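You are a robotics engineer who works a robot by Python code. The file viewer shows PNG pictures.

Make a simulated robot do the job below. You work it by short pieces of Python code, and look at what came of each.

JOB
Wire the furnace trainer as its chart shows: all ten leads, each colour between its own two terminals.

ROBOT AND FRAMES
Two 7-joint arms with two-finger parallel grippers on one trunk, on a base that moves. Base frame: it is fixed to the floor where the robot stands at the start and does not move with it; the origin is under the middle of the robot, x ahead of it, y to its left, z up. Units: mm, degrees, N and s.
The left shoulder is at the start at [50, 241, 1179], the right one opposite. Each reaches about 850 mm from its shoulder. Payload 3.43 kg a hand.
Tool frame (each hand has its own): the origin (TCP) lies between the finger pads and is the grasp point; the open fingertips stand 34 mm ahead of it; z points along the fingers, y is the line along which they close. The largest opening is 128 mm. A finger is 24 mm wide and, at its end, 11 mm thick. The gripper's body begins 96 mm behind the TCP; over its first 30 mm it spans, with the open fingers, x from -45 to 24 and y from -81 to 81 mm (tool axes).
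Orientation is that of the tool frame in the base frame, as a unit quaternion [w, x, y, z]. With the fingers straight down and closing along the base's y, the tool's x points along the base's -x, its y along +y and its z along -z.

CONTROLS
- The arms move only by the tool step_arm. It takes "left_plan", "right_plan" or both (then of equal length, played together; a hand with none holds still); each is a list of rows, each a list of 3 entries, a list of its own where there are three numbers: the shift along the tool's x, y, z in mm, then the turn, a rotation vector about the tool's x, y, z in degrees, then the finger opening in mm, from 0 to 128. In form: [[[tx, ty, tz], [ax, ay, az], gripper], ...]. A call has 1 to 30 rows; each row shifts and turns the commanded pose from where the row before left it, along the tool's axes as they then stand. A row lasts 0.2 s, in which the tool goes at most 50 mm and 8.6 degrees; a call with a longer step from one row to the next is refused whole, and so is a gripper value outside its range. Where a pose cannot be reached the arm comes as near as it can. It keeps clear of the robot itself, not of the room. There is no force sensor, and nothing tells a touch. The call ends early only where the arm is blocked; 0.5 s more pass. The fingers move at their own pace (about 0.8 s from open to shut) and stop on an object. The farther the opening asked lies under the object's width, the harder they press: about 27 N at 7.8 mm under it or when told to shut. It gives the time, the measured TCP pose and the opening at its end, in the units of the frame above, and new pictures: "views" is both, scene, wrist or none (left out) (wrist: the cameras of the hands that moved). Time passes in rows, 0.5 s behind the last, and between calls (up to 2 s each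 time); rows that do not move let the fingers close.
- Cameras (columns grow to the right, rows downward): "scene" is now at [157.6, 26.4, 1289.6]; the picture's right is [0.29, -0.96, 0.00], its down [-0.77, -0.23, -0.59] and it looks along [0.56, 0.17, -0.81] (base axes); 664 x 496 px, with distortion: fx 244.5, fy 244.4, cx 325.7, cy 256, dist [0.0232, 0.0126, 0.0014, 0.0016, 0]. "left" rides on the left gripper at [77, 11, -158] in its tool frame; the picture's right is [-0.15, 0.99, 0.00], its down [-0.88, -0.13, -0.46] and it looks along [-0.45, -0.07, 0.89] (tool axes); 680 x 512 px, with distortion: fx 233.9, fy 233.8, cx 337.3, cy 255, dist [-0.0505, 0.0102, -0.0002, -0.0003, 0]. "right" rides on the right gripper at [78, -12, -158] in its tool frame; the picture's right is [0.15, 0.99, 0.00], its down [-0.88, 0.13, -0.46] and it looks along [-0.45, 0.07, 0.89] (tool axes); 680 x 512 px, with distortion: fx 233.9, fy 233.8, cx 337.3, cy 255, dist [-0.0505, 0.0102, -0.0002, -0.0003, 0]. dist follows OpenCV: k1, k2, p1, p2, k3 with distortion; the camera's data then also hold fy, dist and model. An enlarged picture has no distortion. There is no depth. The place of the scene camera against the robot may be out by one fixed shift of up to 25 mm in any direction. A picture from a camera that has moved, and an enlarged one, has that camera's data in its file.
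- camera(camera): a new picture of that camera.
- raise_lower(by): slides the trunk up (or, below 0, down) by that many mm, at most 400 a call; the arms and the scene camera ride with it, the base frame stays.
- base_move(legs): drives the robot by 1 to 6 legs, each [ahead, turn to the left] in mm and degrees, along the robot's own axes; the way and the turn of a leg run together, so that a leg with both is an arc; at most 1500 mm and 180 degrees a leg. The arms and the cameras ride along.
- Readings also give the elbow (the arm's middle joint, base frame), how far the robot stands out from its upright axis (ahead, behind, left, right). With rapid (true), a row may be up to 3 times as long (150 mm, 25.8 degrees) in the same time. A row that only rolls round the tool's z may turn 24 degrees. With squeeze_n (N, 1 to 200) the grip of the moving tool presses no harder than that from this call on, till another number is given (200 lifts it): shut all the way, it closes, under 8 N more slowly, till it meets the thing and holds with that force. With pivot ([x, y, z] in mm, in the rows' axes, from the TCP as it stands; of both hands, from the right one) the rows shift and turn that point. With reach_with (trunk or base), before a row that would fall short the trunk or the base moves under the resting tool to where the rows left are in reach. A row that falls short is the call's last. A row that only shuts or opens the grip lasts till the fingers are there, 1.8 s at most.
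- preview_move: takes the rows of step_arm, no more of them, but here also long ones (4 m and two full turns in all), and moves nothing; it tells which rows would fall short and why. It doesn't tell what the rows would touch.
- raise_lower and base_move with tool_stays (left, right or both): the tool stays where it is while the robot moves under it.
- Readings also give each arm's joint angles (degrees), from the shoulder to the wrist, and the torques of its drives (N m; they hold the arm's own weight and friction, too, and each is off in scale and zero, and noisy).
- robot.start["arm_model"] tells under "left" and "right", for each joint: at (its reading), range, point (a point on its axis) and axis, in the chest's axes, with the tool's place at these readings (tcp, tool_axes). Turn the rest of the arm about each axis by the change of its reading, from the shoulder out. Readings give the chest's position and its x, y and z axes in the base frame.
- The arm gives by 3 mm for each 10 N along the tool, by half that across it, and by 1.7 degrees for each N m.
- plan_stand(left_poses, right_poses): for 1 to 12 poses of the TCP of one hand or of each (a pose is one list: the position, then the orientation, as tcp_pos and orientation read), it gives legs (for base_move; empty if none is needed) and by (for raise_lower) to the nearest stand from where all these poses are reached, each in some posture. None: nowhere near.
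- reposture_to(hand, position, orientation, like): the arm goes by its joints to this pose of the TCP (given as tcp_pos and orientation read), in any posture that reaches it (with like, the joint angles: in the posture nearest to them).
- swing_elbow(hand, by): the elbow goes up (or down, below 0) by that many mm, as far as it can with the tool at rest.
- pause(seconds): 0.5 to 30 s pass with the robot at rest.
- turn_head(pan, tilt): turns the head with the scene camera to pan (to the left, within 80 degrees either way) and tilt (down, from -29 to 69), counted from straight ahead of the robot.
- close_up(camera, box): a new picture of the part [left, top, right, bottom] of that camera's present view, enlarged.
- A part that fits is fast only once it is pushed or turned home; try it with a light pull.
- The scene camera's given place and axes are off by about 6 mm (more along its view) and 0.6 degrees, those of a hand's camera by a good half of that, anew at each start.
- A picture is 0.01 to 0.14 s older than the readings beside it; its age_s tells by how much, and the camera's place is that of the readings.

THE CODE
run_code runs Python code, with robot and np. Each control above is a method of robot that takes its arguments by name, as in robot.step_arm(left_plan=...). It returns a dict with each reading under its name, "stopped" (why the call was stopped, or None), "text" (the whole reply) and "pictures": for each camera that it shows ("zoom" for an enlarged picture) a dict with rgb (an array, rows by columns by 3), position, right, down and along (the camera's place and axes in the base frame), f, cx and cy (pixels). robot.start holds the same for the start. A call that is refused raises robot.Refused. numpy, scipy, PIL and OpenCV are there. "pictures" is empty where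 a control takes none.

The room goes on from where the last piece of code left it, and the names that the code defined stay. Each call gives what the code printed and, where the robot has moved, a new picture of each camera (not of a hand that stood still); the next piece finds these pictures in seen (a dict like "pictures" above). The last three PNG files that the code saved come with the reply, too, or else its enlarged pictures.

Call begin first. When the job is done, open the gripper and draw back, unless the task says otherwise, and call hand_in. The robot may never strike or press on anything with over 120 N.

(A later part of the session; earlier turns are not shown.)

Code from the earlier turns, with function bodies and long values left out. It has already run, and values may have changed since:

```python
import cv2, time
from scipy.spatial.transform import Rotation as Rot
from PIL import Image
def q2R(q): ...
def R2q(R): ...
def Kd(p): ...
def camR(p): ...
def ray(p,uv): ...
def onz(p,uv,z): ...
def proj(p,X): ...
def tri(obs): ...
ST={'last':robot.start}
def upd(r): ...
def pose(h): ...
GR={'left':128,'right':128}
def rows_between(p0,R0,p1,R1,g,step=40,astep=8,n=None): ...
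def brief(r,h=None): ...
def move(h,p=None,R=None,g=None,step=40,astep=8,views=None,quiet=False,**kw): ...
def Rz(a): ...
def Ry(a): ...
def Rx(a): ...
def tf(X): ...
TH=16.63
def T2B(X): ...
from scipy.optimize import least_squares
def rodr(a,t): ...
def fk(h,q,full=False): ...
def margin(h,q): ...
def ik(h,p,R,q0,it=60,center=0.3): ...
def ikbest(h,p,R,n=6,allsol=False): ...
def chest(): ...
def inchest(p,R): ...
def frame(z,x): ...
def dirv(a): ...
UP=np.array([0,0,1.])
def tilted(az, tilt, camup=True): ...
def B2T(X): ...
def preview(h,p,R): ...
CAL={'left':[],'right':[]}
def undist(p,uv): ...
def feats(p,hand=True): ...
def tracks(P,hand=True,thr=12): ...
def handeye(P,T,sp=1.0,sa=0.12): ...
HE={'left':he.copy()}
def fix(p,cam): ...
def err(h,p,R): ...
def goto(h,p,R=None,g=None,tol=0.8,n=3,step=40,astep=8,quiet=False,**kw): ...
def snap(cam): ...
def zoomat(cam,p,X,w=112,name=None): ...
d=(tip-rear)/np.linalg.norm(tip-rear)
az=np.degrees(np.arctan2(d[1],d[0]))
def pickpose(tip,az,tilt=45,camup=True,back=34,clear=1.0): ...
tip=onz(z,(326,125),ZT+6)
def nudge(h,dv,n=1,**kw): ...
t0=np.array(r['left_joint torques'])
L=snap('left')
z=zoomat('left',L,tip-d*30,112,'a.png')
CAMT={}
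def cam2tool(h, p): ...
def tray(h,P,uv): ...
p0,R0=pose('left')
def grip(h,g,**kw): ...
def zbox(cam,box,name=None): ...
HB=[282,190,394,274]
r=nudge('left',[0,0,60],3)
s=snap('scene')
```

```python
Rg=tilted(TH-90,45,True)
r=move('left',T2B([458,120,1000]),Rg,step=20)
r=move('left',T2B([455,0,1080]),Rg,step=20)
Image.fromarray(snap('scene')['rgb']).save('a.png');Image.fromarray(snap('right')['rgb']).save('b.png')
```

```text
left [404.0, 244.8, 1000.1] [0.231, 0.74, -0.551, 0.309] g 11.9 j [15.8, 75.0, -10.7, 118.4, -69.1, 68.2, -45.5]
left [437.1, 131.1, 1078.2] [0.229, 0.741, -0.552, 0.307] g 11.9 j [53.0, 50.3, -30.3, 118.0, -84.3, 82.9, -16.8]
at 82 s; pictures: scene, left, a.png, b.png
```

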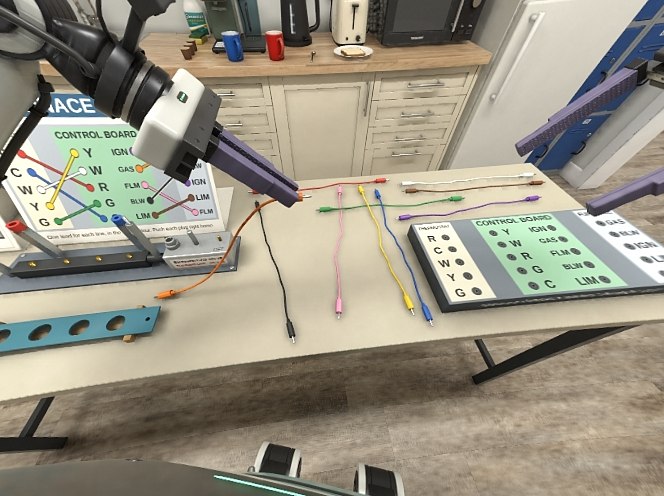

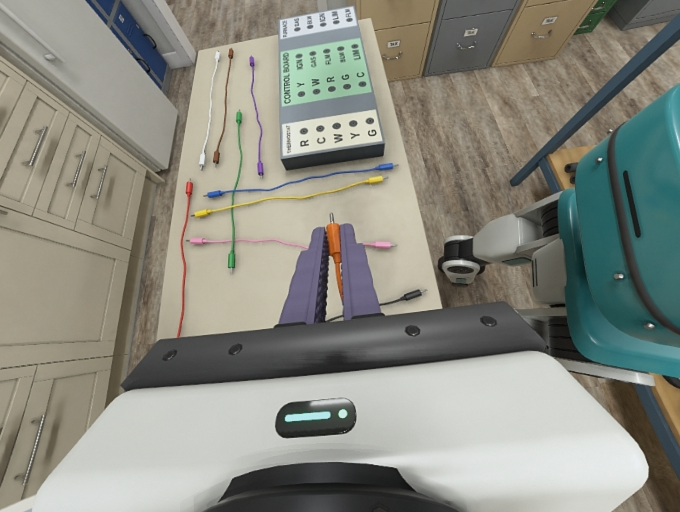

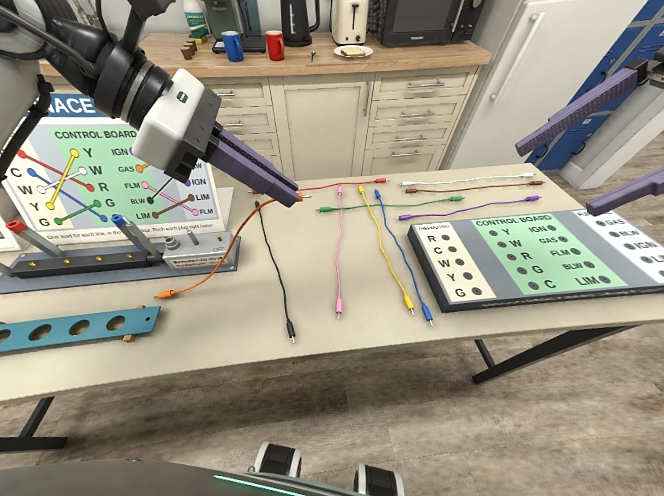

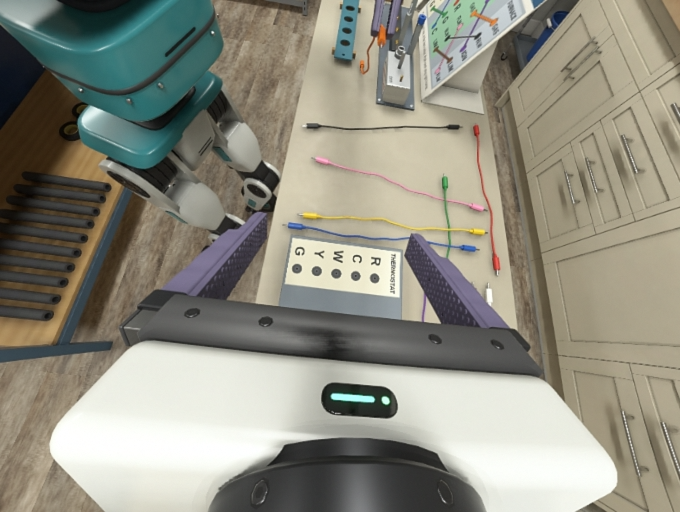

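```python
def check(h,p,R):
    p0,R0=pose(h);rows=rows_between(p0,R0,np.array(p,float),R,GR[h],40,8)
    t=robot.preview_move(**{h+'_plan':rows[:30]})['text'];print(h,t[:400]);return 'every row' in t
for p in([450,-120,1250],[450,-60,1270],[480,-100,1280]):
    print(ikbest('left',*inchest(T2B(p),Rg)));check('left',T2B(p),Rg)
```

```text
(49.060135614622396, array([118.21,  37.55, -84.39,  94.94, -56.47,  65.51, -10.68]))
left every row is in reach
(40.1925217739704, array([114.6 ,  45.18, -74.77,  97.12, -56.7 ,  74.81, -11.57]))
left every row is in reach
(40.32033614565748, array([115.37,  36.5 , -77.25,  85.83, -57.37,  74.68, -15.02]))
left every row is in reach
at 82 s; pictures: scene
```

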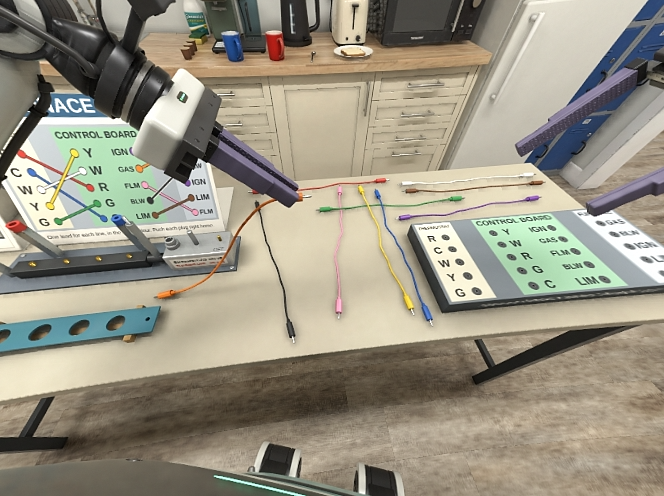

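```python
r=move('left',T2B([450,-20,1180]),Rg,step=12)
r=move('left',T2B([450,-100,1290]),Rg,step=12)
robot.pause(seconds=3)
ims=[]
for i in range(4):
    ims.append(snap('scene')['rgb'][100:400,200:400]);robot.pause(seconds=0.5)
Image.fromarray(np.hstack(ims)).save('a.png');Image.fromarray(snap('right')['rgb']).save('b.png')
```

```text
left [436.2, 110.8, 1181.0] [0.229, 0.741, -0.552, 0.306] g 11.9 j [72.0, 42.3, -31.8, 111.1, -79.5, 92.7, -6.8]
left [460.0, 27.4, 1287.6] [0.228, 0.743, -0.55, 0.306] g 11.9 j [93.7, 23.9, -39.2, 91.1, -82.5, 97.2, -0.4]
at 93 s; pictures: scene, left, a.png, b.png
```

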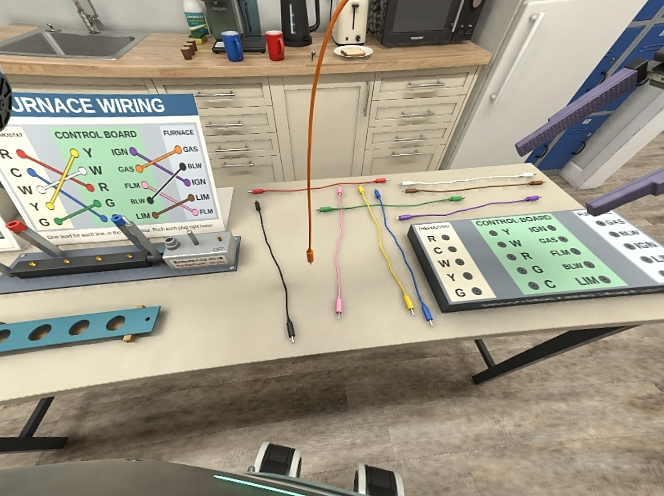

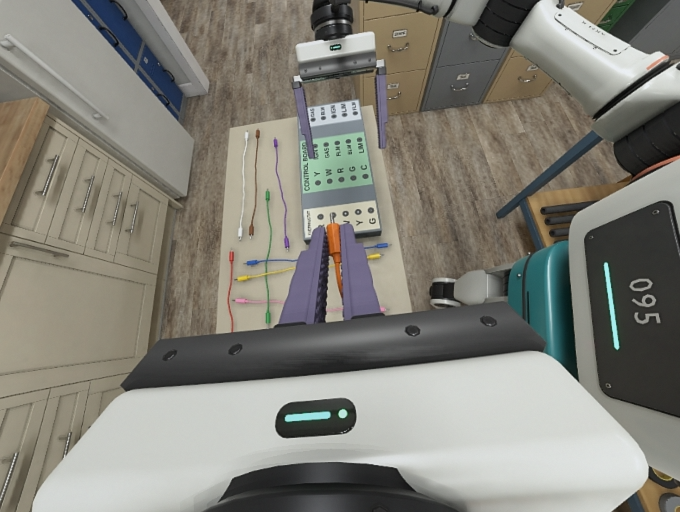

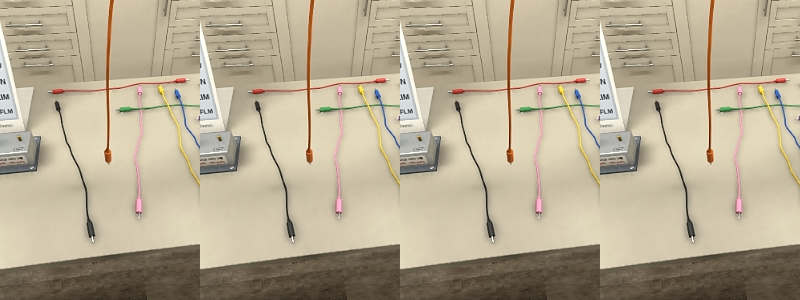

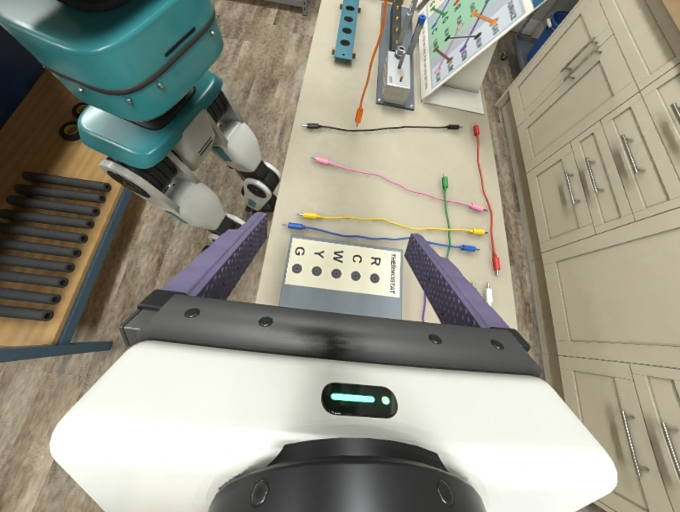

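```python
Rc=snap('right');s=snap('scene')
X,e=tri([(Rc,(359,119)),(s,(310,257))]);print(B2T(X),e)
z1=zoomat('right',Rc,X,112,'a.png');z3=zoomat('scene',s,X,110,'c.png')
Rq=tilted(TH+90,40,False)
pq=X+T2B([0,-130,50])
print(ST['last']['right_joint angles']);print(ikbest('right',*inchest(pq,Rq),allsol=True))
```

```text
[455.26 -36.58 912.07] [5.5, 5.5]
[95.9, 47.5, -82.5, 57.5, -46.7, 103.2, -85.9]
[(46.569093385960656, array([ 82.84,  32.6 , -86.48,  82.67, -60.66,  68.43, 116.03])), (43.17439668989877, array([ 78.54,  32.13, -79.87,  82.59, 114.55, -71.83, -62.18])), (42.6761126988621, array([ 77.92,  32.03, -78.93,  82.59, 113.87, -72.32, -61.94])), (42.35356747067628, array([ 77.53,  31.96, -78.32,  82.59, 113.43, -72.65, -61.79])), (38.57650367859871, array([ 73.09,  30.94, -71.41,  82.59, 108.55, -76.42, -60.29]))]
at 93 s; pictures: a.png, c.png
```

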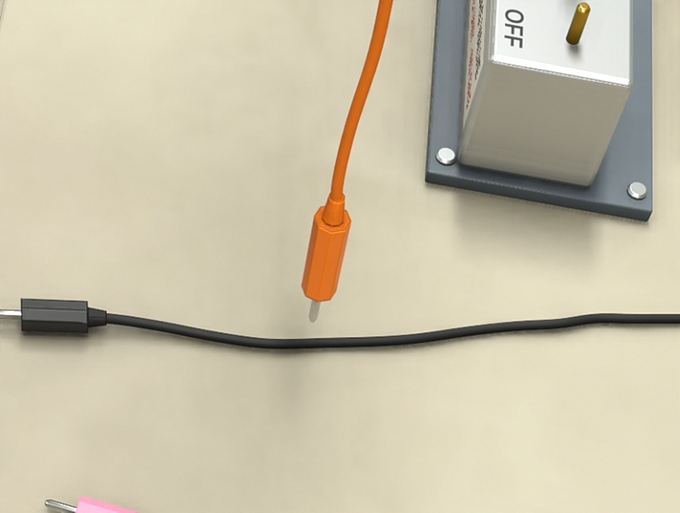

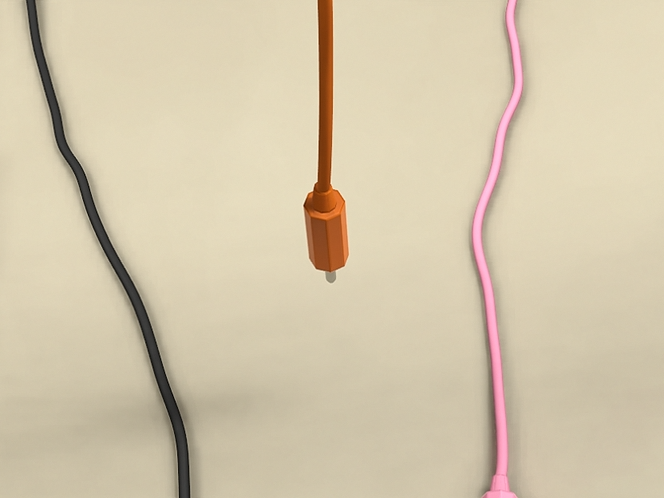

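```python
from scipy import ndimage as ndi
COLS=['T','CL','CR','F']
LAB={'T':['R','C','W','Y','G'],'CL':['Y','W','R','G','C'],'CR':['IGN','GAS','FLM','BLW','LIM'],'F':['GAS','BLW','IGN','LIM','FLM']}
def rectify(P,c,ex,ey,half,res):
    n=int(round(2*half/res))+1;a=(np.arange(n)-(n-1)/2)*res
    G=np.array(c)[None,None]+a[None,:,None]*np.array(ex)+a[:,None,None]*np.array(ey)
    uv=projf(P,G.reshape(-1,3)).reshape(n,n,2).astype(np.float32)
    H,W=P['rgb'].shape[:2];ok=(uv[...,0]>=0)&(uv[...,0]<=W-1)&(uv[...,1]>=0)&(uv[...,1]<=H-1)
    return cv2.remap(P['rgb'],uv[...,0],uv[...,1],cv2.INTER_LINEAR),ok,a
def projf(P,X):
    K,d=Kd(P);Xc=(np.atleast_2d(X)-np.array(P['position']))@camR(P);z=np.maximum(Xc[:,2],1e-3)
    x=Xc[:,0]/z;y=Xc[:,1]/z;r2=x*x+y*y;k=1+d[0]*r2+d[1]*r2*r2+d[4]*r2**3
    xd=x*k+2*d[2]*x*y+d[3]*(r2+2*x*x);yd=y*k+d[2]*(r2+2*y*y)+2*d[3]*x*y
    return np.c_[K[0,0]*xd+K[0,2],K[1,1]*yd+K[1,2]]
# overview of the panel from several hand views, rectified at z=859 in table axes
ex,ey=T2B([0,-1,0]),T2B([-1,0,0])
ims=[]
for P in [fix(CAL['right'][3],'right'),fix(CAL['right'][4],'right'),fix(CAL['left'][8],'left'),s]:
    im,ok,a=rectify(P,T2B([470,-560,859]),ex,ey,300,1.0);ims.append(im[170:430])
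Image.fromarray(np.vstack([np.hstack(ims[:2]),np.hstack(ims[2:])])).save('a.png')
```

```text
at 93 s; pictures: a.png
```

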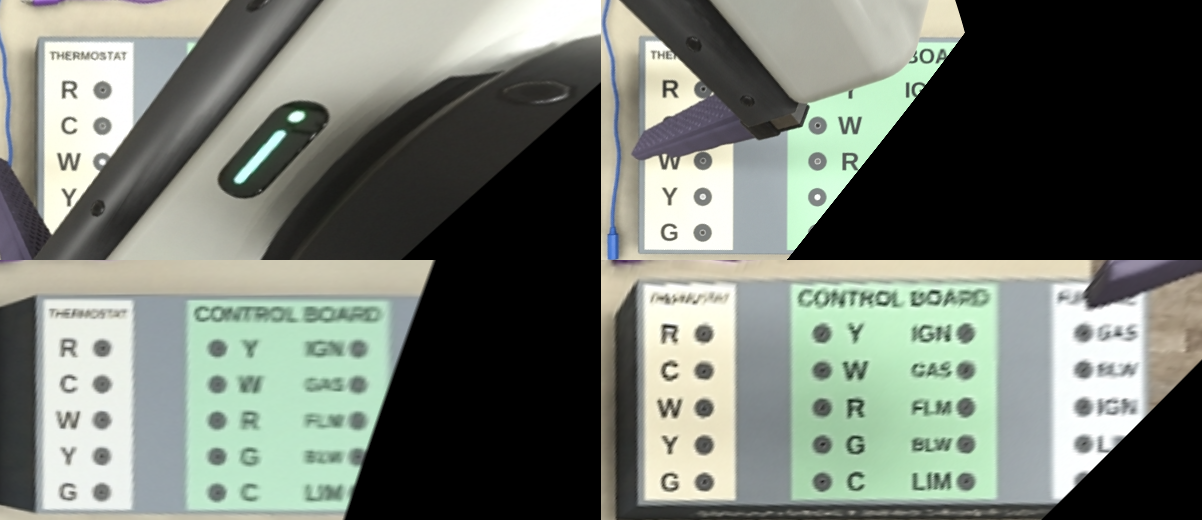

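```python
# panel frame: origin at the middle of the top face, x away from the robot, y to the left
PM={}
for c,y in zip(COLS,[185,70,-70,-185]):
    for i,l in enumerate(LAB[c]): PM[c+'.'+l]=np.array([72-36*i,y,0.])
PAN={'o':T2B([438,-547.5,859]),'R':Rz(TH)}
def P2B(x): return PAN['o']+np.array(x,float)@PAN['R'].T
def B2P(x): return (np.array(x,float)-PAN['o'])@PAN['R']
RDISC=9.5
ANG=np.radians(np.arange(0,360,5))
def find_disc(P,c,search=6,res=0.25):
    ex,ey=PAN['R'][:,0],PAN['R'][:,1];half=search+RDISC+4
    uv=projf(P,c)[0];H,W=P['rgb'].shape[:2]
    if not(0<uv[0]<W and 0<uv[1]<H) or (c-P['position'])@P['along']<30: return None
    im,ok,a=rectify(P,c,ex,ey,half,res);g=im.astype(np.float32).mean(2)
    k=int((RDISC+3)/res);yy,xx=np.mgrid[-k:k+1,-k:k+1]*res;rr=np.hypot(xx,yy)
    i_=((rr>5)&(rr<RDISC-0.5)).astype(np.float32);o_=((rr>RDISC+0.5)&(rr<RDISC+3)).astype(np.float32)
    sc=cv2.matchTemplate(g,(o_/o_.sum()-i_/i_.sum()).astype(np.float32),cv2.TM_CCORR)
    j,i=np.unravel_index(sc.argmax(),sc.shape);cx,cy=a[i+k],a[j+k]
    rs=np.arange(RDISC-3,RDISC+3.01,0.1)
    for it in range(2):
        mx=(((cx+np.cos(ANG)[:,None]*rs)-a[0])/res).astype(np.float32);my=(((cy+np.sin(ANG)[:,None]*rs)-a[0])/res).astype(np.float32)
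        pr=cv2.remap(g,mx,my,cv2.INTER_LINEAR);okp=cv2.remap(ok.astype(np.float32),mx,my,cv2.INTER_LINEAR).min(1)>0.99
        col=cv2.remap(im,mx,my,cv2.INTER_LINEAR).astype(float)[:,:10].mean(1);sat=(col.max(1)-col.min(1))/(col.max(1)+1)
        lo=pr[:,:8].mean(1);hi=pr[:,-8:].mean(1);good=okp&(hi>lo*1.35)&(hi-lo>35)&(sat<0.28)
        if good.sum()<20: return None
        good&=(hi>np.percentile(hi[good],75)*0.85)&(np.abs(lo-np.median(lo[good]))<18)
        if good.sum()<20: return None
        t=np.clip((pr-lo[:,None])/(hi-lo+1e-6)[:,None],0,1);re=rs[-1]+0.05-t.sum(1)*0.1
        A=np.c_[np.cos(ANG),np.sin(ANG),np.ones(len(ANG))];w=good.astype(float)
        for _ in range(6):
            x=np.linalg.lstsq(np.vstack([A*w[:,None],[0,0,1.5]]),np.r_[re*w,1.5*RDISC],rcond=None)[0];e=A@x-re;w=good/(1+(e/0.25)**2)
        cx+=x[0];cy+=x[1]
    inl=good&(np.abs(e)<0.4)
    if inl.sum()<26 or abs(x[2]-RDISC)>0.8: return None
    X=c+cx*ex+cy*ey
    return dict(uv=projf(P,X)[0],X=X,r=x[2],n=int(inl.sum()),d=np.array([cx,cy]))
def find_all(P,search=6,skip=()):
    out={}
    for k,v in PM.items():
        if k in skip: continue
        f=find_disc(P,P2B(v),search)
        if f: out[k]=f
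    return out
views=[fix(p,'left') for p in CAL['left']]+[fix(p,'right') for p in CAL['right']]
OB={}
for P in views:
    F=find_all(P)
    for k,f in F.items(): OB.setdefault(k,[]).append((P,f['uv']))
    if F: print(len(F),np.mean([f['d'] for f in F.values()],0),np.mean([f['r'] for f in F.values()]))
for k,o in OB.items():
    if len(o)>2: X,e=tri(o);print(k,len(o),B2P(X)-PM[k],np.mean(e))
F=find_all(s,16);print({k:f['d'].round(1).tolist() for k,f in F.items()})
```

```text
15 [0.46 5.11] 9.18780458651904
5 [2.04 3.09] 9.086993203651923
12 [-0.28  2.09] 9.130081826489171
10 [1.47 1.49] 8.931707317015693
20 [1.11 1.04] 9.121310214433192
19 [0.46 3.53] 9.16165633043452
7 [0.62 3.12] 9.045429934442312
14 [1.83 0.6 ] 9.170394039744258
5 [0.34 1.8 ] 9.071035212329464
5 [0.8  1.41] 9.027731058373936
4 [0.3  1.07] 9.121262112525384
3 [0.36 0.53] 8.991666821083735
6 [1.38 1.35] 9.092824179474917
4 [0.89 2.16] 9.008101566222527
5 [0.84 1.97] 9.060410422434426
T.R 14 [ 0.9   1.3  -0.53] 0.7999999999999998
T.C 13 [ 1.06  1.41 -0.5 ] 0.7999999999999999
T.W 15 [ 1.1   1.56 -0.46] 0.7799999999999999
T.Y 14 [ 1.12  1.77 -0.46] 0.7642857142857142
T.G 13 [ 1.1   2.07 -0.41] 0.7538461538461539
CL.Y 6 [0.28 5.33 1.76] 0.85
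CL.W 7 [ 0.91  1.33 -0.38] 0.8142857142857143
CL.R 7 [ 0.89  1.63 -0.35] 0.8714285714285712
CL.G 8 [ 0.89  2.17 -0.21] 0.9375
CL.C 7 [1.15 5.99 1.78] 0.8285714285714286
CR.IGN 5 [-0.53  8.74  2.75] 1.0
CR.GAS 5 [-0.04  7.84  2.36] 1.0
CR.FLM 4 [0.65 5.9  1.43] 0.95
CR.BLW 4 [0.84 6.88 1.82] 0.95
CR.LIM 3 [0.71 6.43 1.14] 0.8666666666666666
{'T.R': [16.5, 0.0], 'T.C': [15.5, -0.1], 'T.W': [14.3, -0.2], 'T.Y': [13.3, -0.2], 'T.G': [12.1, -0.4], 'CL.Y': [16.8, -3.0], 'CL.W': [15.6, -3.1], 'CL.R': [14.7, -3.3], 'CL.G': [13.7, -3.3], 'CL.C': [12.4, -3.4], 'CR.IGN': [17.0, -6.7], 'CR.GAS': [16.0, -6.8], 'CR.FLM': [15.2, -6.9], 'CR.BLW': [14.1, -6.9], 'CR.LIM': [12.8, -6.9], 'F.GAS': [17.3, -9.6], 'F.BLW': [16.4, -9.5], 'F.IGN': [15.1, -9.5], 'F.LIM': [14.3, -9.6]}
at 93 s; pictures: none, as the robot has not moved
```

```python
RDISC=9.05
PAN['o']=P2B([1.0,1.6,-0.5]);PAN['R']=Rz(TH+0.25)
def apply(P,x):
    q=dict(P);R=camR(P);q['position']=np.array(P['position'])+R@x[:3]
    R=R@Rot.from_rotvec(np.radians(x[3:])).as_matrix();q['right'],q['down'],q['along']=R.T;q['fixed']=True;return q
def register(Ps,Fs,sp=15,sa=1.0,sig=0.12,verbose=True):
    # Ps: pictures of one camera at one place (full and enlarged); returns the correction
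    def res(x):
        o=[]
        for P,F in zip(Ps,Fs):
            if not F: continue
            Q=apply(P,x);X=np.array([P2B(PM[k]) for k in F]);uv=np.array([f['uv'] for f in F.values()])
            w=np.array([min(1,f['n']/60)**2 for f in F.values()])[:,None]
            o.append(((projf(Q,X)-uv)*w/(sig*max(1,(P['f']/240)**0.6))).ravel())
        return np.r_[np.concatenate(o) if o else [],x/[sp,sp,sp,sa,sa,sa]]
    S_=least_squares(res,np.zeros(6),loss='soft_l1',f_scale=2.5)
    if verbose: print('reg',[len(F) for F in Fs],S_.x,'rms',np.sqrt(np.mean(S_.fun[:-6]**2)).round(2) if len(S_.fun)>6 else None)
    return S_.x
x=register([s],[F]);HE['scene']=x
s2=fix(s,'scene');F=find_all(s2);register([s2],[F])
z3f=fix(z3,'scene')
tip,e=tri([(z1,(313,322)),(z3f,(331,282))]);print(B2T(tip),e)
rel,e=tri([(z1,(337,197)),(z3f,(323,187))]);print(B2T(rel),e,np.linalg.norm(rel-tip))
def roll(h,ang,step=15):
    n=int(np.ceil(abs(ang)/step));r=upd(robot.step_arm(**{h+'_plan':[[[0,0,0],[0,0,ang/n],float(GR[h])]]*n}));brief(r,h);return r
r=roll('right',90);print([l for l in r['text'].split('\n') if 'allow' in l])
```

```text
reg [19] [ 7.38 11.6   7.76 -0.09  0.1  -0.11] rms 0.25
reg [19] [ 0.02  0.03 -0.02  0.   -0.   -0.  ] rms 0.21
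[448.36 -41.14 887.7 ] [3.0, 3.0]
[447.26 -41.07 938.16] [2.7, 2.7] 50.471384569226174
right [516.8, -263.7, 1102.5] [-0.378, 0.915, 0.131, -0.058] g 128.0 j [102.6, 47.4, -96.0, 57.6, -39.2, 99.9, 1.0]
["right joints allow a turn about the tool's z of: [190.0, -180.0]"]
at 95 s; pictures: scene, right
```

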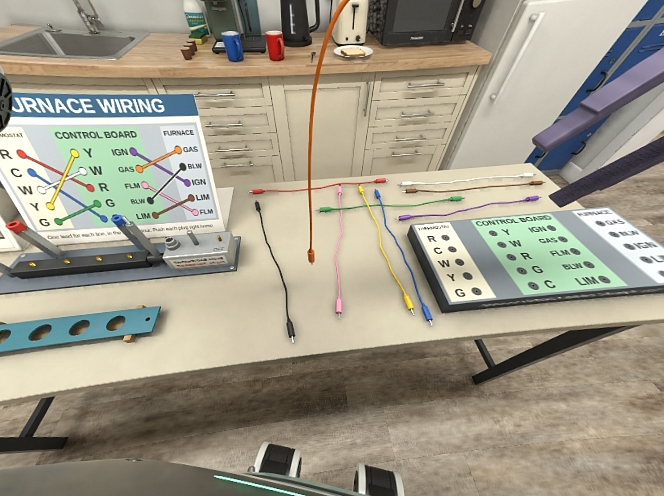

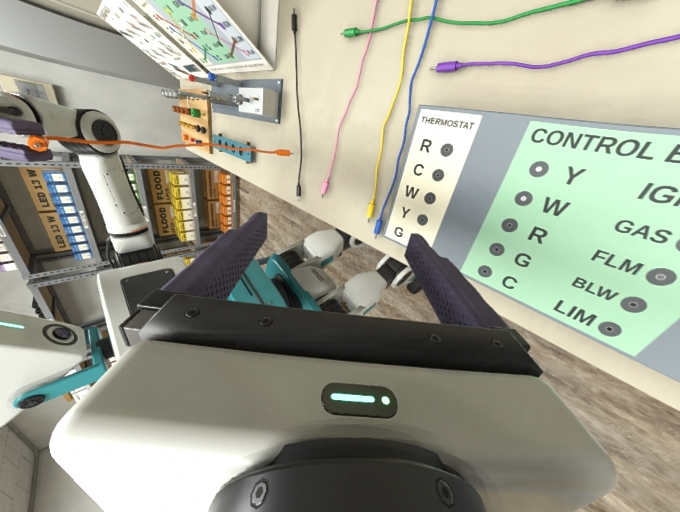

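```python
roll('right',90)
def airpose(tip,az,tilt,camup=False,gap=4.0,corner=None):
    R=tilted(az,tilt,camup);a=R.T@(-UP)
    c=np.array([(-15.5 if camup else 9.0) if corner is None else corner,0,34.])
    return np.array(tip)-R@(c+(14+gap)*a),R
pq,Rq=airpose(tip,TH+90,40)
move('right',pq+T2B([0,-150,130]),Rq,g=40)
r=goto('right',pq+T2B([0,-55,10]),Rq,n=0,step=20)
robot.pause(seconds=2)
Rc=snap('right');s=snap('scene')
z1=zoomat('right',Rc,tip+[0,0,25],140,'a.png');z3=zoomat('scene',s,tip+T2B([0,-25,25]),110,'c.png')
```

```text
right [517.6, -263.7, 1102.7] [-0.226, 0.74, -0.554, -0.307] g 128.0 j [112.6, 45.4, -115.8, 57.5, -27.2, 96.3, 85.3]
right [488.4, -68.5, 1071.6] [-0.205, 0.754, -0.56, -0.276] g 40.1 j [113.9, 33.9, -114.3, 81.3, -30.1, 68.8, 105.2]
right err [0.3  1.07 3.03] [-0.08  0.34  0.23] g 40.1 j [102.3, 23.7, -118.6, 86.5, -35.0, 47.1, 107.2]
[]
at 102 s; pictures: scene, right, a.png, c.png
```

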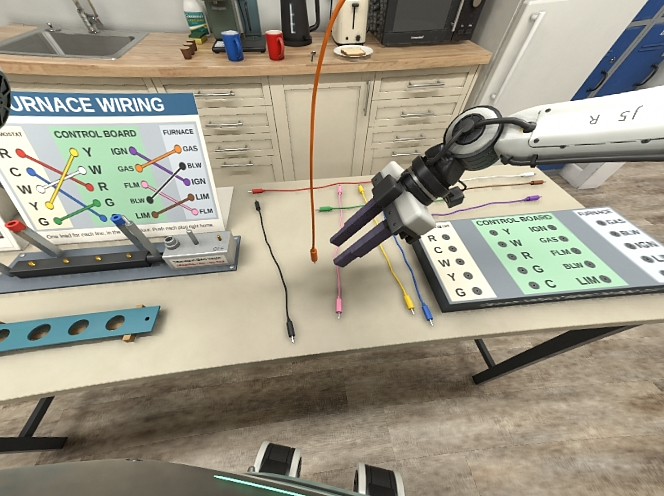

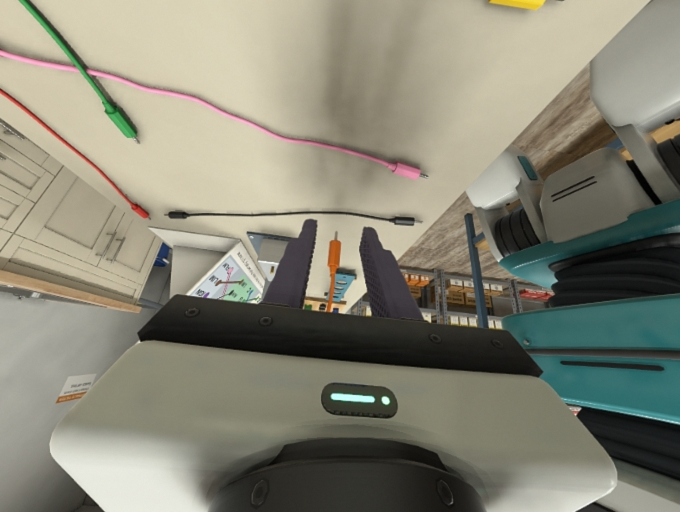

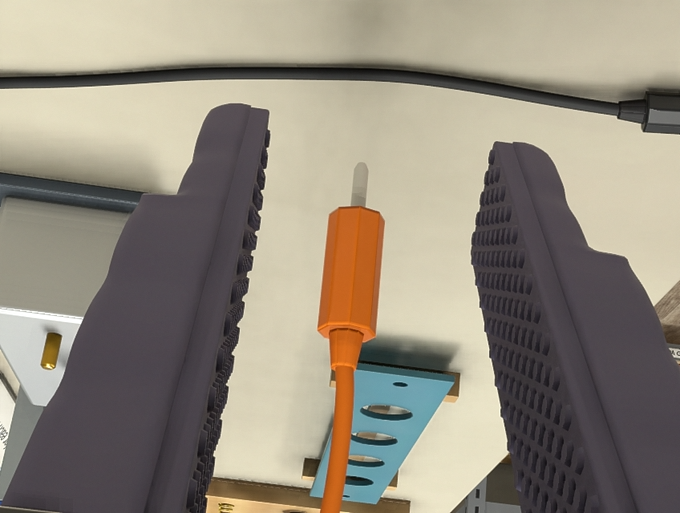

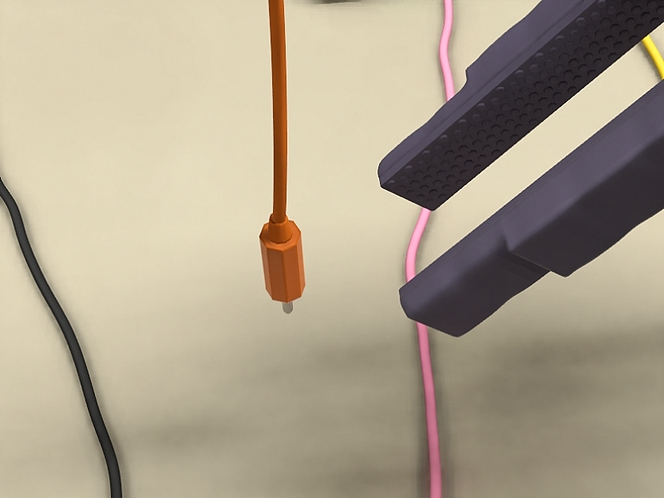

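```python
tip,e=tri([(z1,(361,163)),(z3,(288,313))]);print(B2T(tip),e)
rel,e=tri([(z1,(345,368)),(z3,(279,217))]);print(B2T(rel),e,np.linalg.norm(rel-tip))
p0,R0=pose('right')
for a,b in [((268,109),(433,209)),((476,258),(400,293))]:
    X,e=tri([(z1,a),(z3,b)]);print('corner',R0.T@(X-p0),e)
for uv in[(268,109),(495,142),(473,258)]:
    o,v=tray('right',z1,uv);print(o+v*(34-o[2])/v[2])
def hsvmask(im,col):
    h=cv2.cvtColor(im,cv2.COLOR_RGB2HSV).astype(int);H,S_,V=h[...,0],h[...,1],h[...,2]
    return {'orange':(H>=7)&(H<=18)&(S_>150)&(V>80)}[col]
for i in range(6):
    zz=zbox('right',[282,200,394,284]);m=hsvmask(zz['rgb'],'orange')[:380];ys,xs=np.nonzero(m);print(round(xs.mean(),1),round(ys.mean(),1),m.sum(),end=' | ');robot.pause(seconds=0.5)
```

```text
[445.6  -49.51 890.21] [1.9, 1.9]
[444.61 -48.69 940.11] [1.3, 1.3] 49.918203875615845
corner [ 13.13 -18.95  33.69] [1.1, 1.1]
corner [-10.3   24.69  33.14] [1.9, 1.9]
[ 10.34 -20.23  34.  ]
[10.04 21.99 34.  ]
[-14.05  22.48  34.  ]
318.2 314.5 9146 | 318.2 314.4 9164 | 318.2 314.4 9160 | 318.2 314.4 9162 | 318.1 314.5 9155 | 318.1 314.4 9154 |
at 105 s; pictures: scene, 179_zoom.png, 181_zoom.png, 183_zoom.png
```

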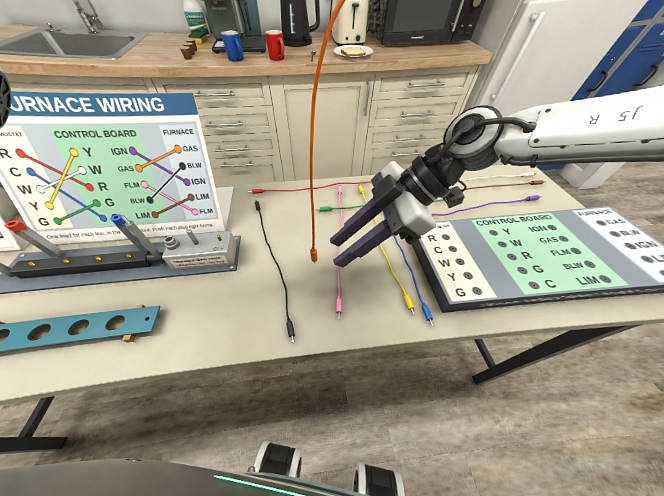

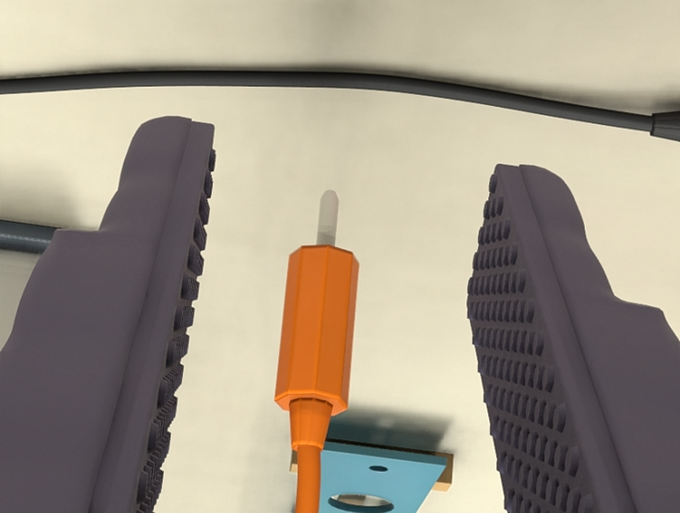

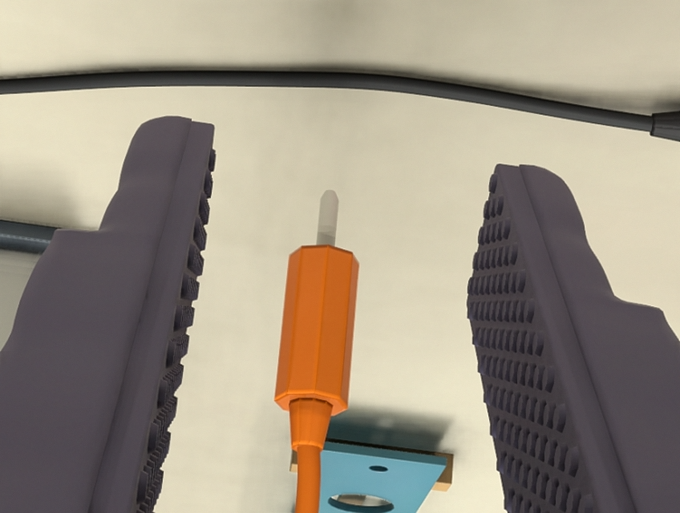

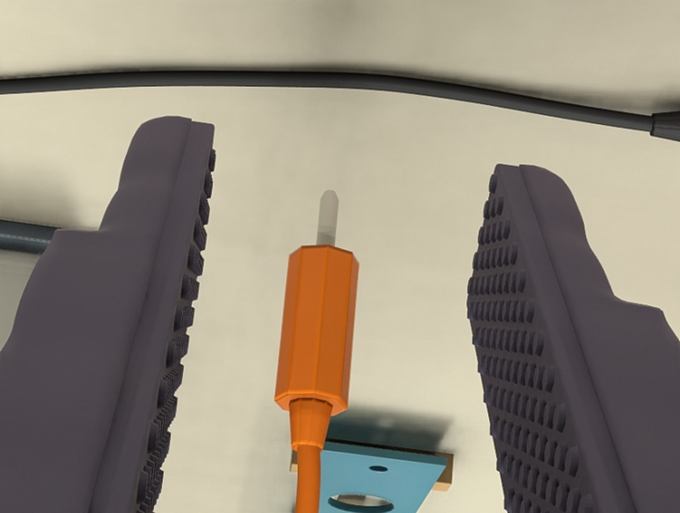

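```python
def onray(P,uv,X):
    o,v=ray(P,uv);return o+v*((X-o)@v)
tip=onray(z1,(361,163),tip)
pq,Rq=airpose(tip,TH+90,40,corner=10,gap=5)
p0,R0=cam2tool('right',z1);print(p0-pose('right')[0])
r=nudge('right',pq-p0,5)
robot.pause(seconds=1)
HBR=[282,190,394,274]
za=zbox('right',HBR,'a.png');s=snap('scene');z3=zoomat('scene',s,tip+T2B([0,-10,25]),110,'c.png')
print(cam2tool('right',za)[0]-pq,pose('right')[0]-pq)
```

```text
[ 0.04 -1.31 -1.39]
[ 2.1  -0.46  0.14] [2.51 1.38 1.68]
at 107 s; pictures: scene, right, a.png, c.png
```

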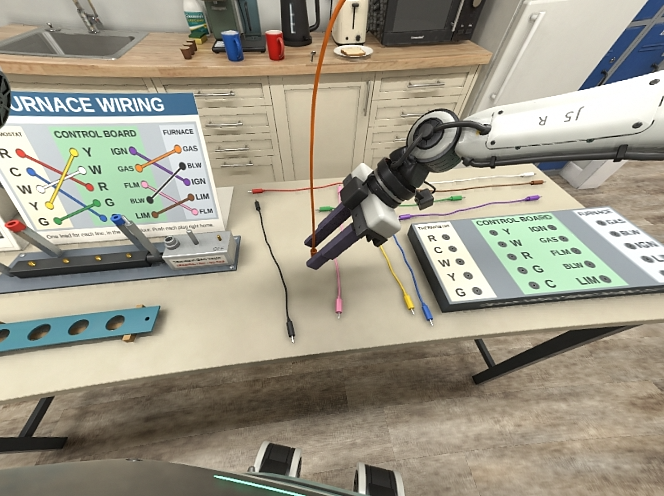

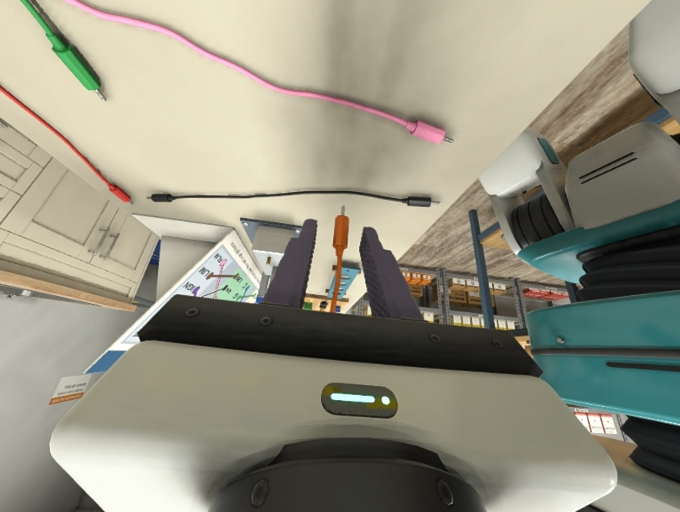

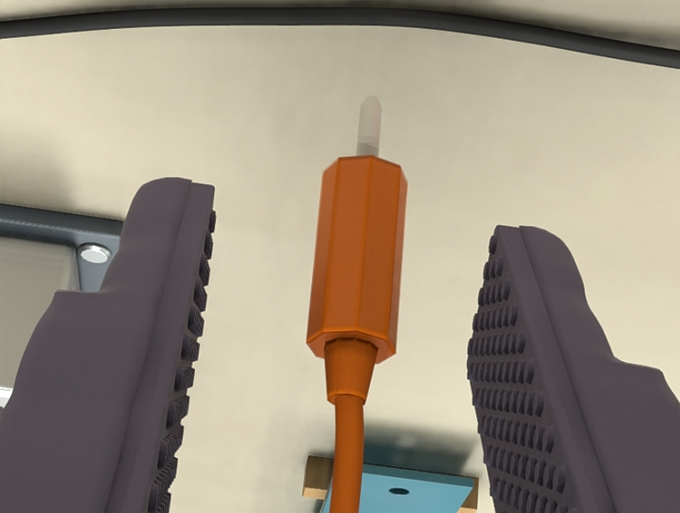

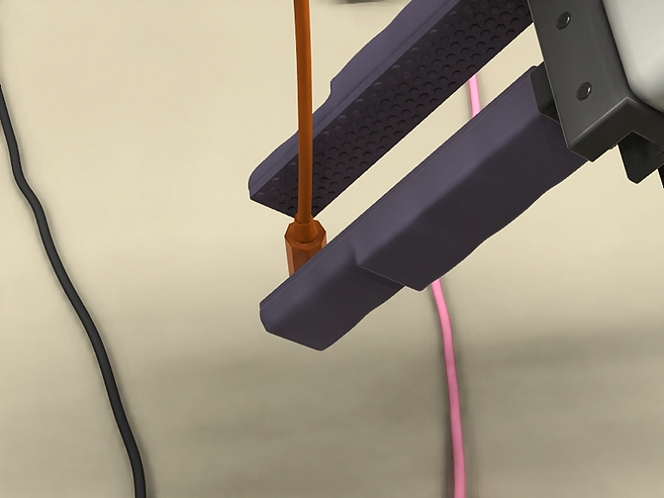

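```python
nudge('right',T2B([-1.5,0,0]))
r=grip('right',0);brief(r,'right')
za=zbox('right',HBR,'a.png')
move('left',T2B([450,-20,1180]),Rg,step=15)
move('right',pose('right')[0]+T2B([0,-130,130]),Rq,step=15)
zb=zbox('right',HBR,'b.png')
```

```text
right [445.8, 68.4, 944.5] [-0.205, 0.754, -0.561, -0.272] g 11.6 j [102.7, 17.2, -118.5, 86.6, -35.1, 42.7, 112.3]
left [437.3, 112.3, 1180.0] [0.227, 0.739, -0.555, 0.306] g 11.8 j [73.5, 42.3, -32.1, 110.2, -78.6, 93.3, -7.2]
right [481.6, -55.3, 1074.5] [-0.204, 0.753, -0.563, -0.274] g 11.6 j [114.9, 33.2, -113.9, 83.0, -30.2, 67.5, 107.7]
at 114 s; pictures: scene, right, left, a.png, b.png
```

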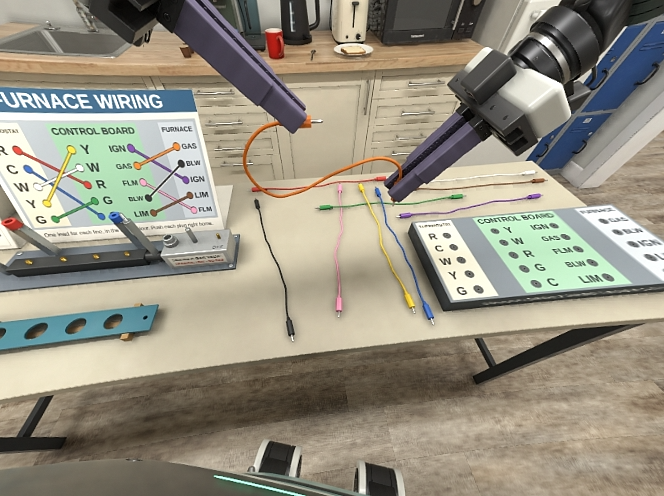

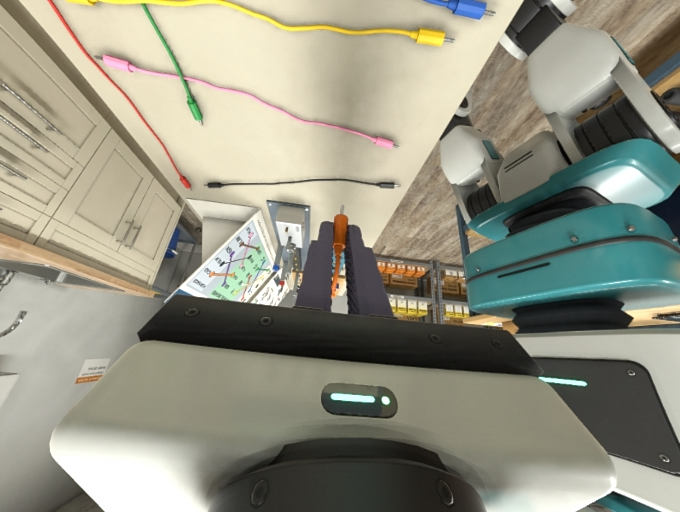

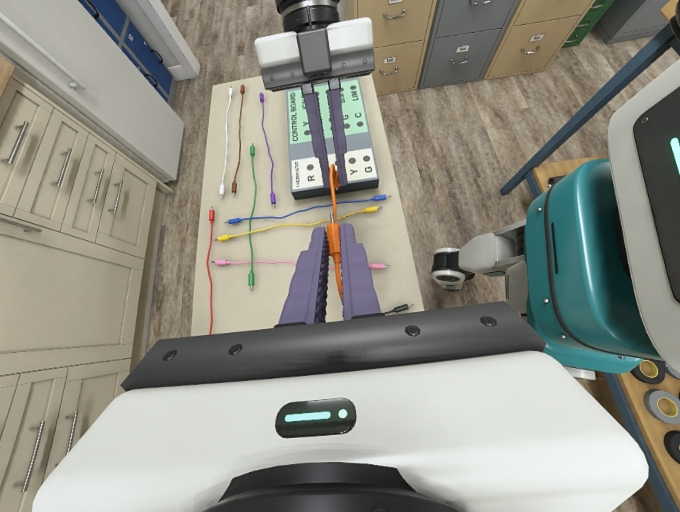

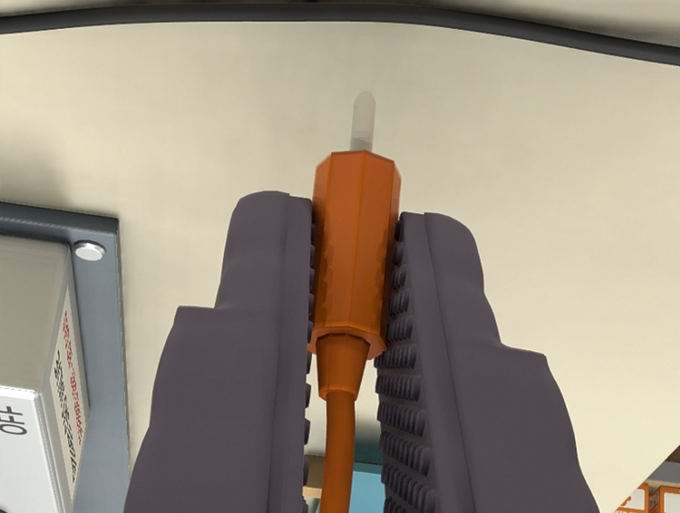

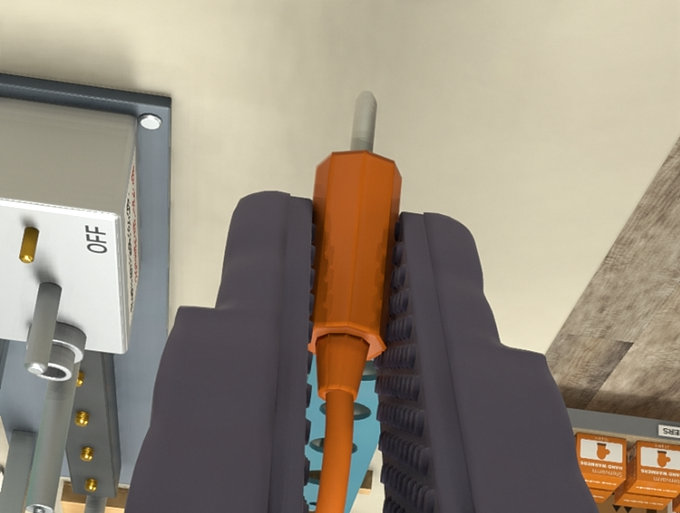

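```python
def move2(pl,Rl,pr,Rr_,step=25,astep=8,quiet=False):
    a=pose('left');b=pose('right')
    pl=a[0] if pl is None else np.array(pl,float);pr=b[0] if pr is None else np.array(pr,float);Rl=a[1] if Rl is None else Rl;Rr_=b[1] if Rr_ is None else Rr_
    n=max(len(rows_between(*a,pl,Rl,0,step,astep)),len(rows_between(*b,pr,Rr_,0,step,astep)))
    A=rows_between(*a,pl,Rl,GR['left'],n=n);B=rows_between(*b,pr,Rr_,GR['right'],n=n)
    while A:
        r=upd(robot.step_arm(left_plan=A[:30],right_plan=B[:30]));A=A[30:];B=B[30:]
        if r['stopped']: break
    bad=[l for l in r['text'].split('\n') if 'reach' in l or 'block' in l]
    if not quiet or bad or r['stopped']: brief(r)
    if bad: print(bad)
    return r
move2([450,150,1080],tilted(0-90+8,45,True),[450,-110,1080],tilted(90+8,40,False))
print(ikbest('left',*inchest(pose('left')[0],pose('left')[1]@Rz(180)),allsol=True))
r=upd(robot.swing_elbow(hand='left',by=100));brief(r,'left');print(r['left_elbow'],[l for l in r['text'].split('\n') if 'allow' in l])
```

```text
left [447.9, 149.3, 1077.5] [0.252, 0.699, -0.602, 0.294] g 11.8 j [55.0, 49.3, -29.8, 109.2, -77.5, 87.7, -29.9]
right [450.4, -112.6, 1078.1] [-0.225, 0.71, -0.616, -0.258] g 11.6 j [121.5, 47.4, -117.7, 98.0, -34.2, 62.7, 115.5]
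[(34.7673421472834, array([102.61,  64.47, -93.02, 109.23, -52.95,  60.15, 137.12])), (34.68329092675245, array([101.98,  64.48, -92.26, 109.23, -53.24,  60.37, 137.32])), (26.790285299608, array([ 72.68,  60.5 , -55.69, 109.23, -66.23,  72.82, 145.21])), (19.287645690578643, array([-37.58, 127.71,  34.67, 109.22, -21.04,  45.24, 112.69]))]
left [448.4, 149.2, 1077.6] [0.254, 0.696, -0.606, 0.291] g 11.8 j [83.6, 63.1, -70.6, 109.0, -60.9, 67.2, -38.7]
[206.5, 507.9, 1170.7] []
at 117 s; pictures: scene, right, left
```

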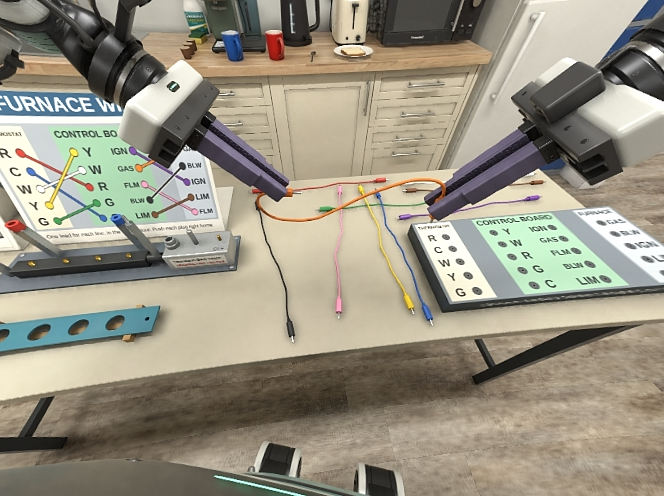

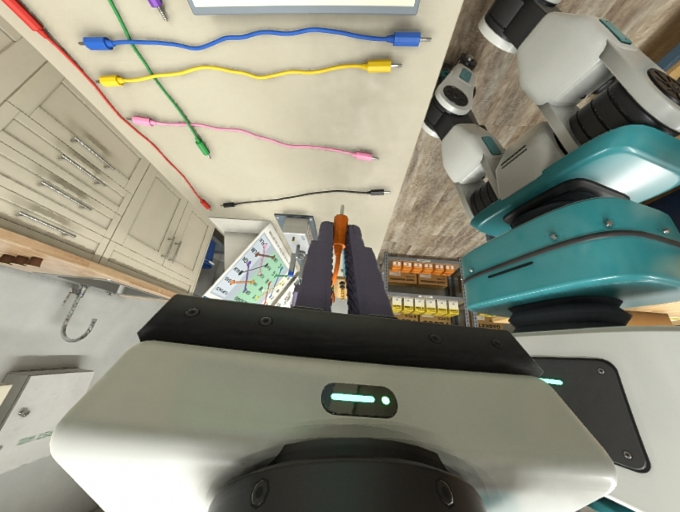

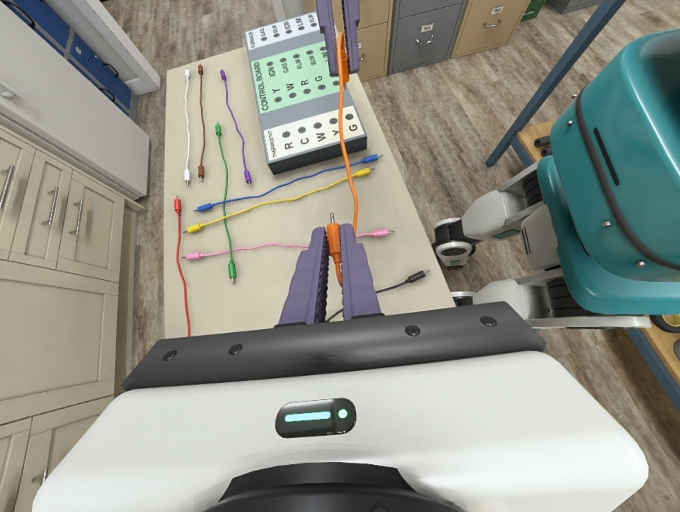

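```python
move2([430,115,1080],tilted(-90,45,True),[430,-115,1075],tilted(90,40,False))
r=roll('left',-180,12)
zl=zbox('left',HB,'a.png');zr=zbox('right',HBR,'b.png');print(r['stands out'],r['left_elbow'],r['right_elbow'])
```

```text
left [430.1, 115.8, 1081.1] [0.271, 0.656, -0.65, 0.273] g 11.8 j [83.9, 57.9, -70.1, 108.9, -59.9, 69.4, -40.3]
right [431.6, -113.3, 1075.9] [0.243, -0.664, 0.665, 0.24] g 11.6 j [127.1, 52.1, -122.9, 108.7, -38.2, 53.6, 125.8]
left [429.7, 115.9, 1080.0] [0.271, 0.652, 0.656, -0.267] g 11.5 j [102.8, 59.0, -93.7, 109.0, -50.7, 61.1, 133.6]
[495.0, 280.0, 560.0, 548.0] [224.5, 498.9, 1220.8] [221.1, -474.6, 1300.4]
at 123 s; pictures: scene, right, left, a.png, b.png
```

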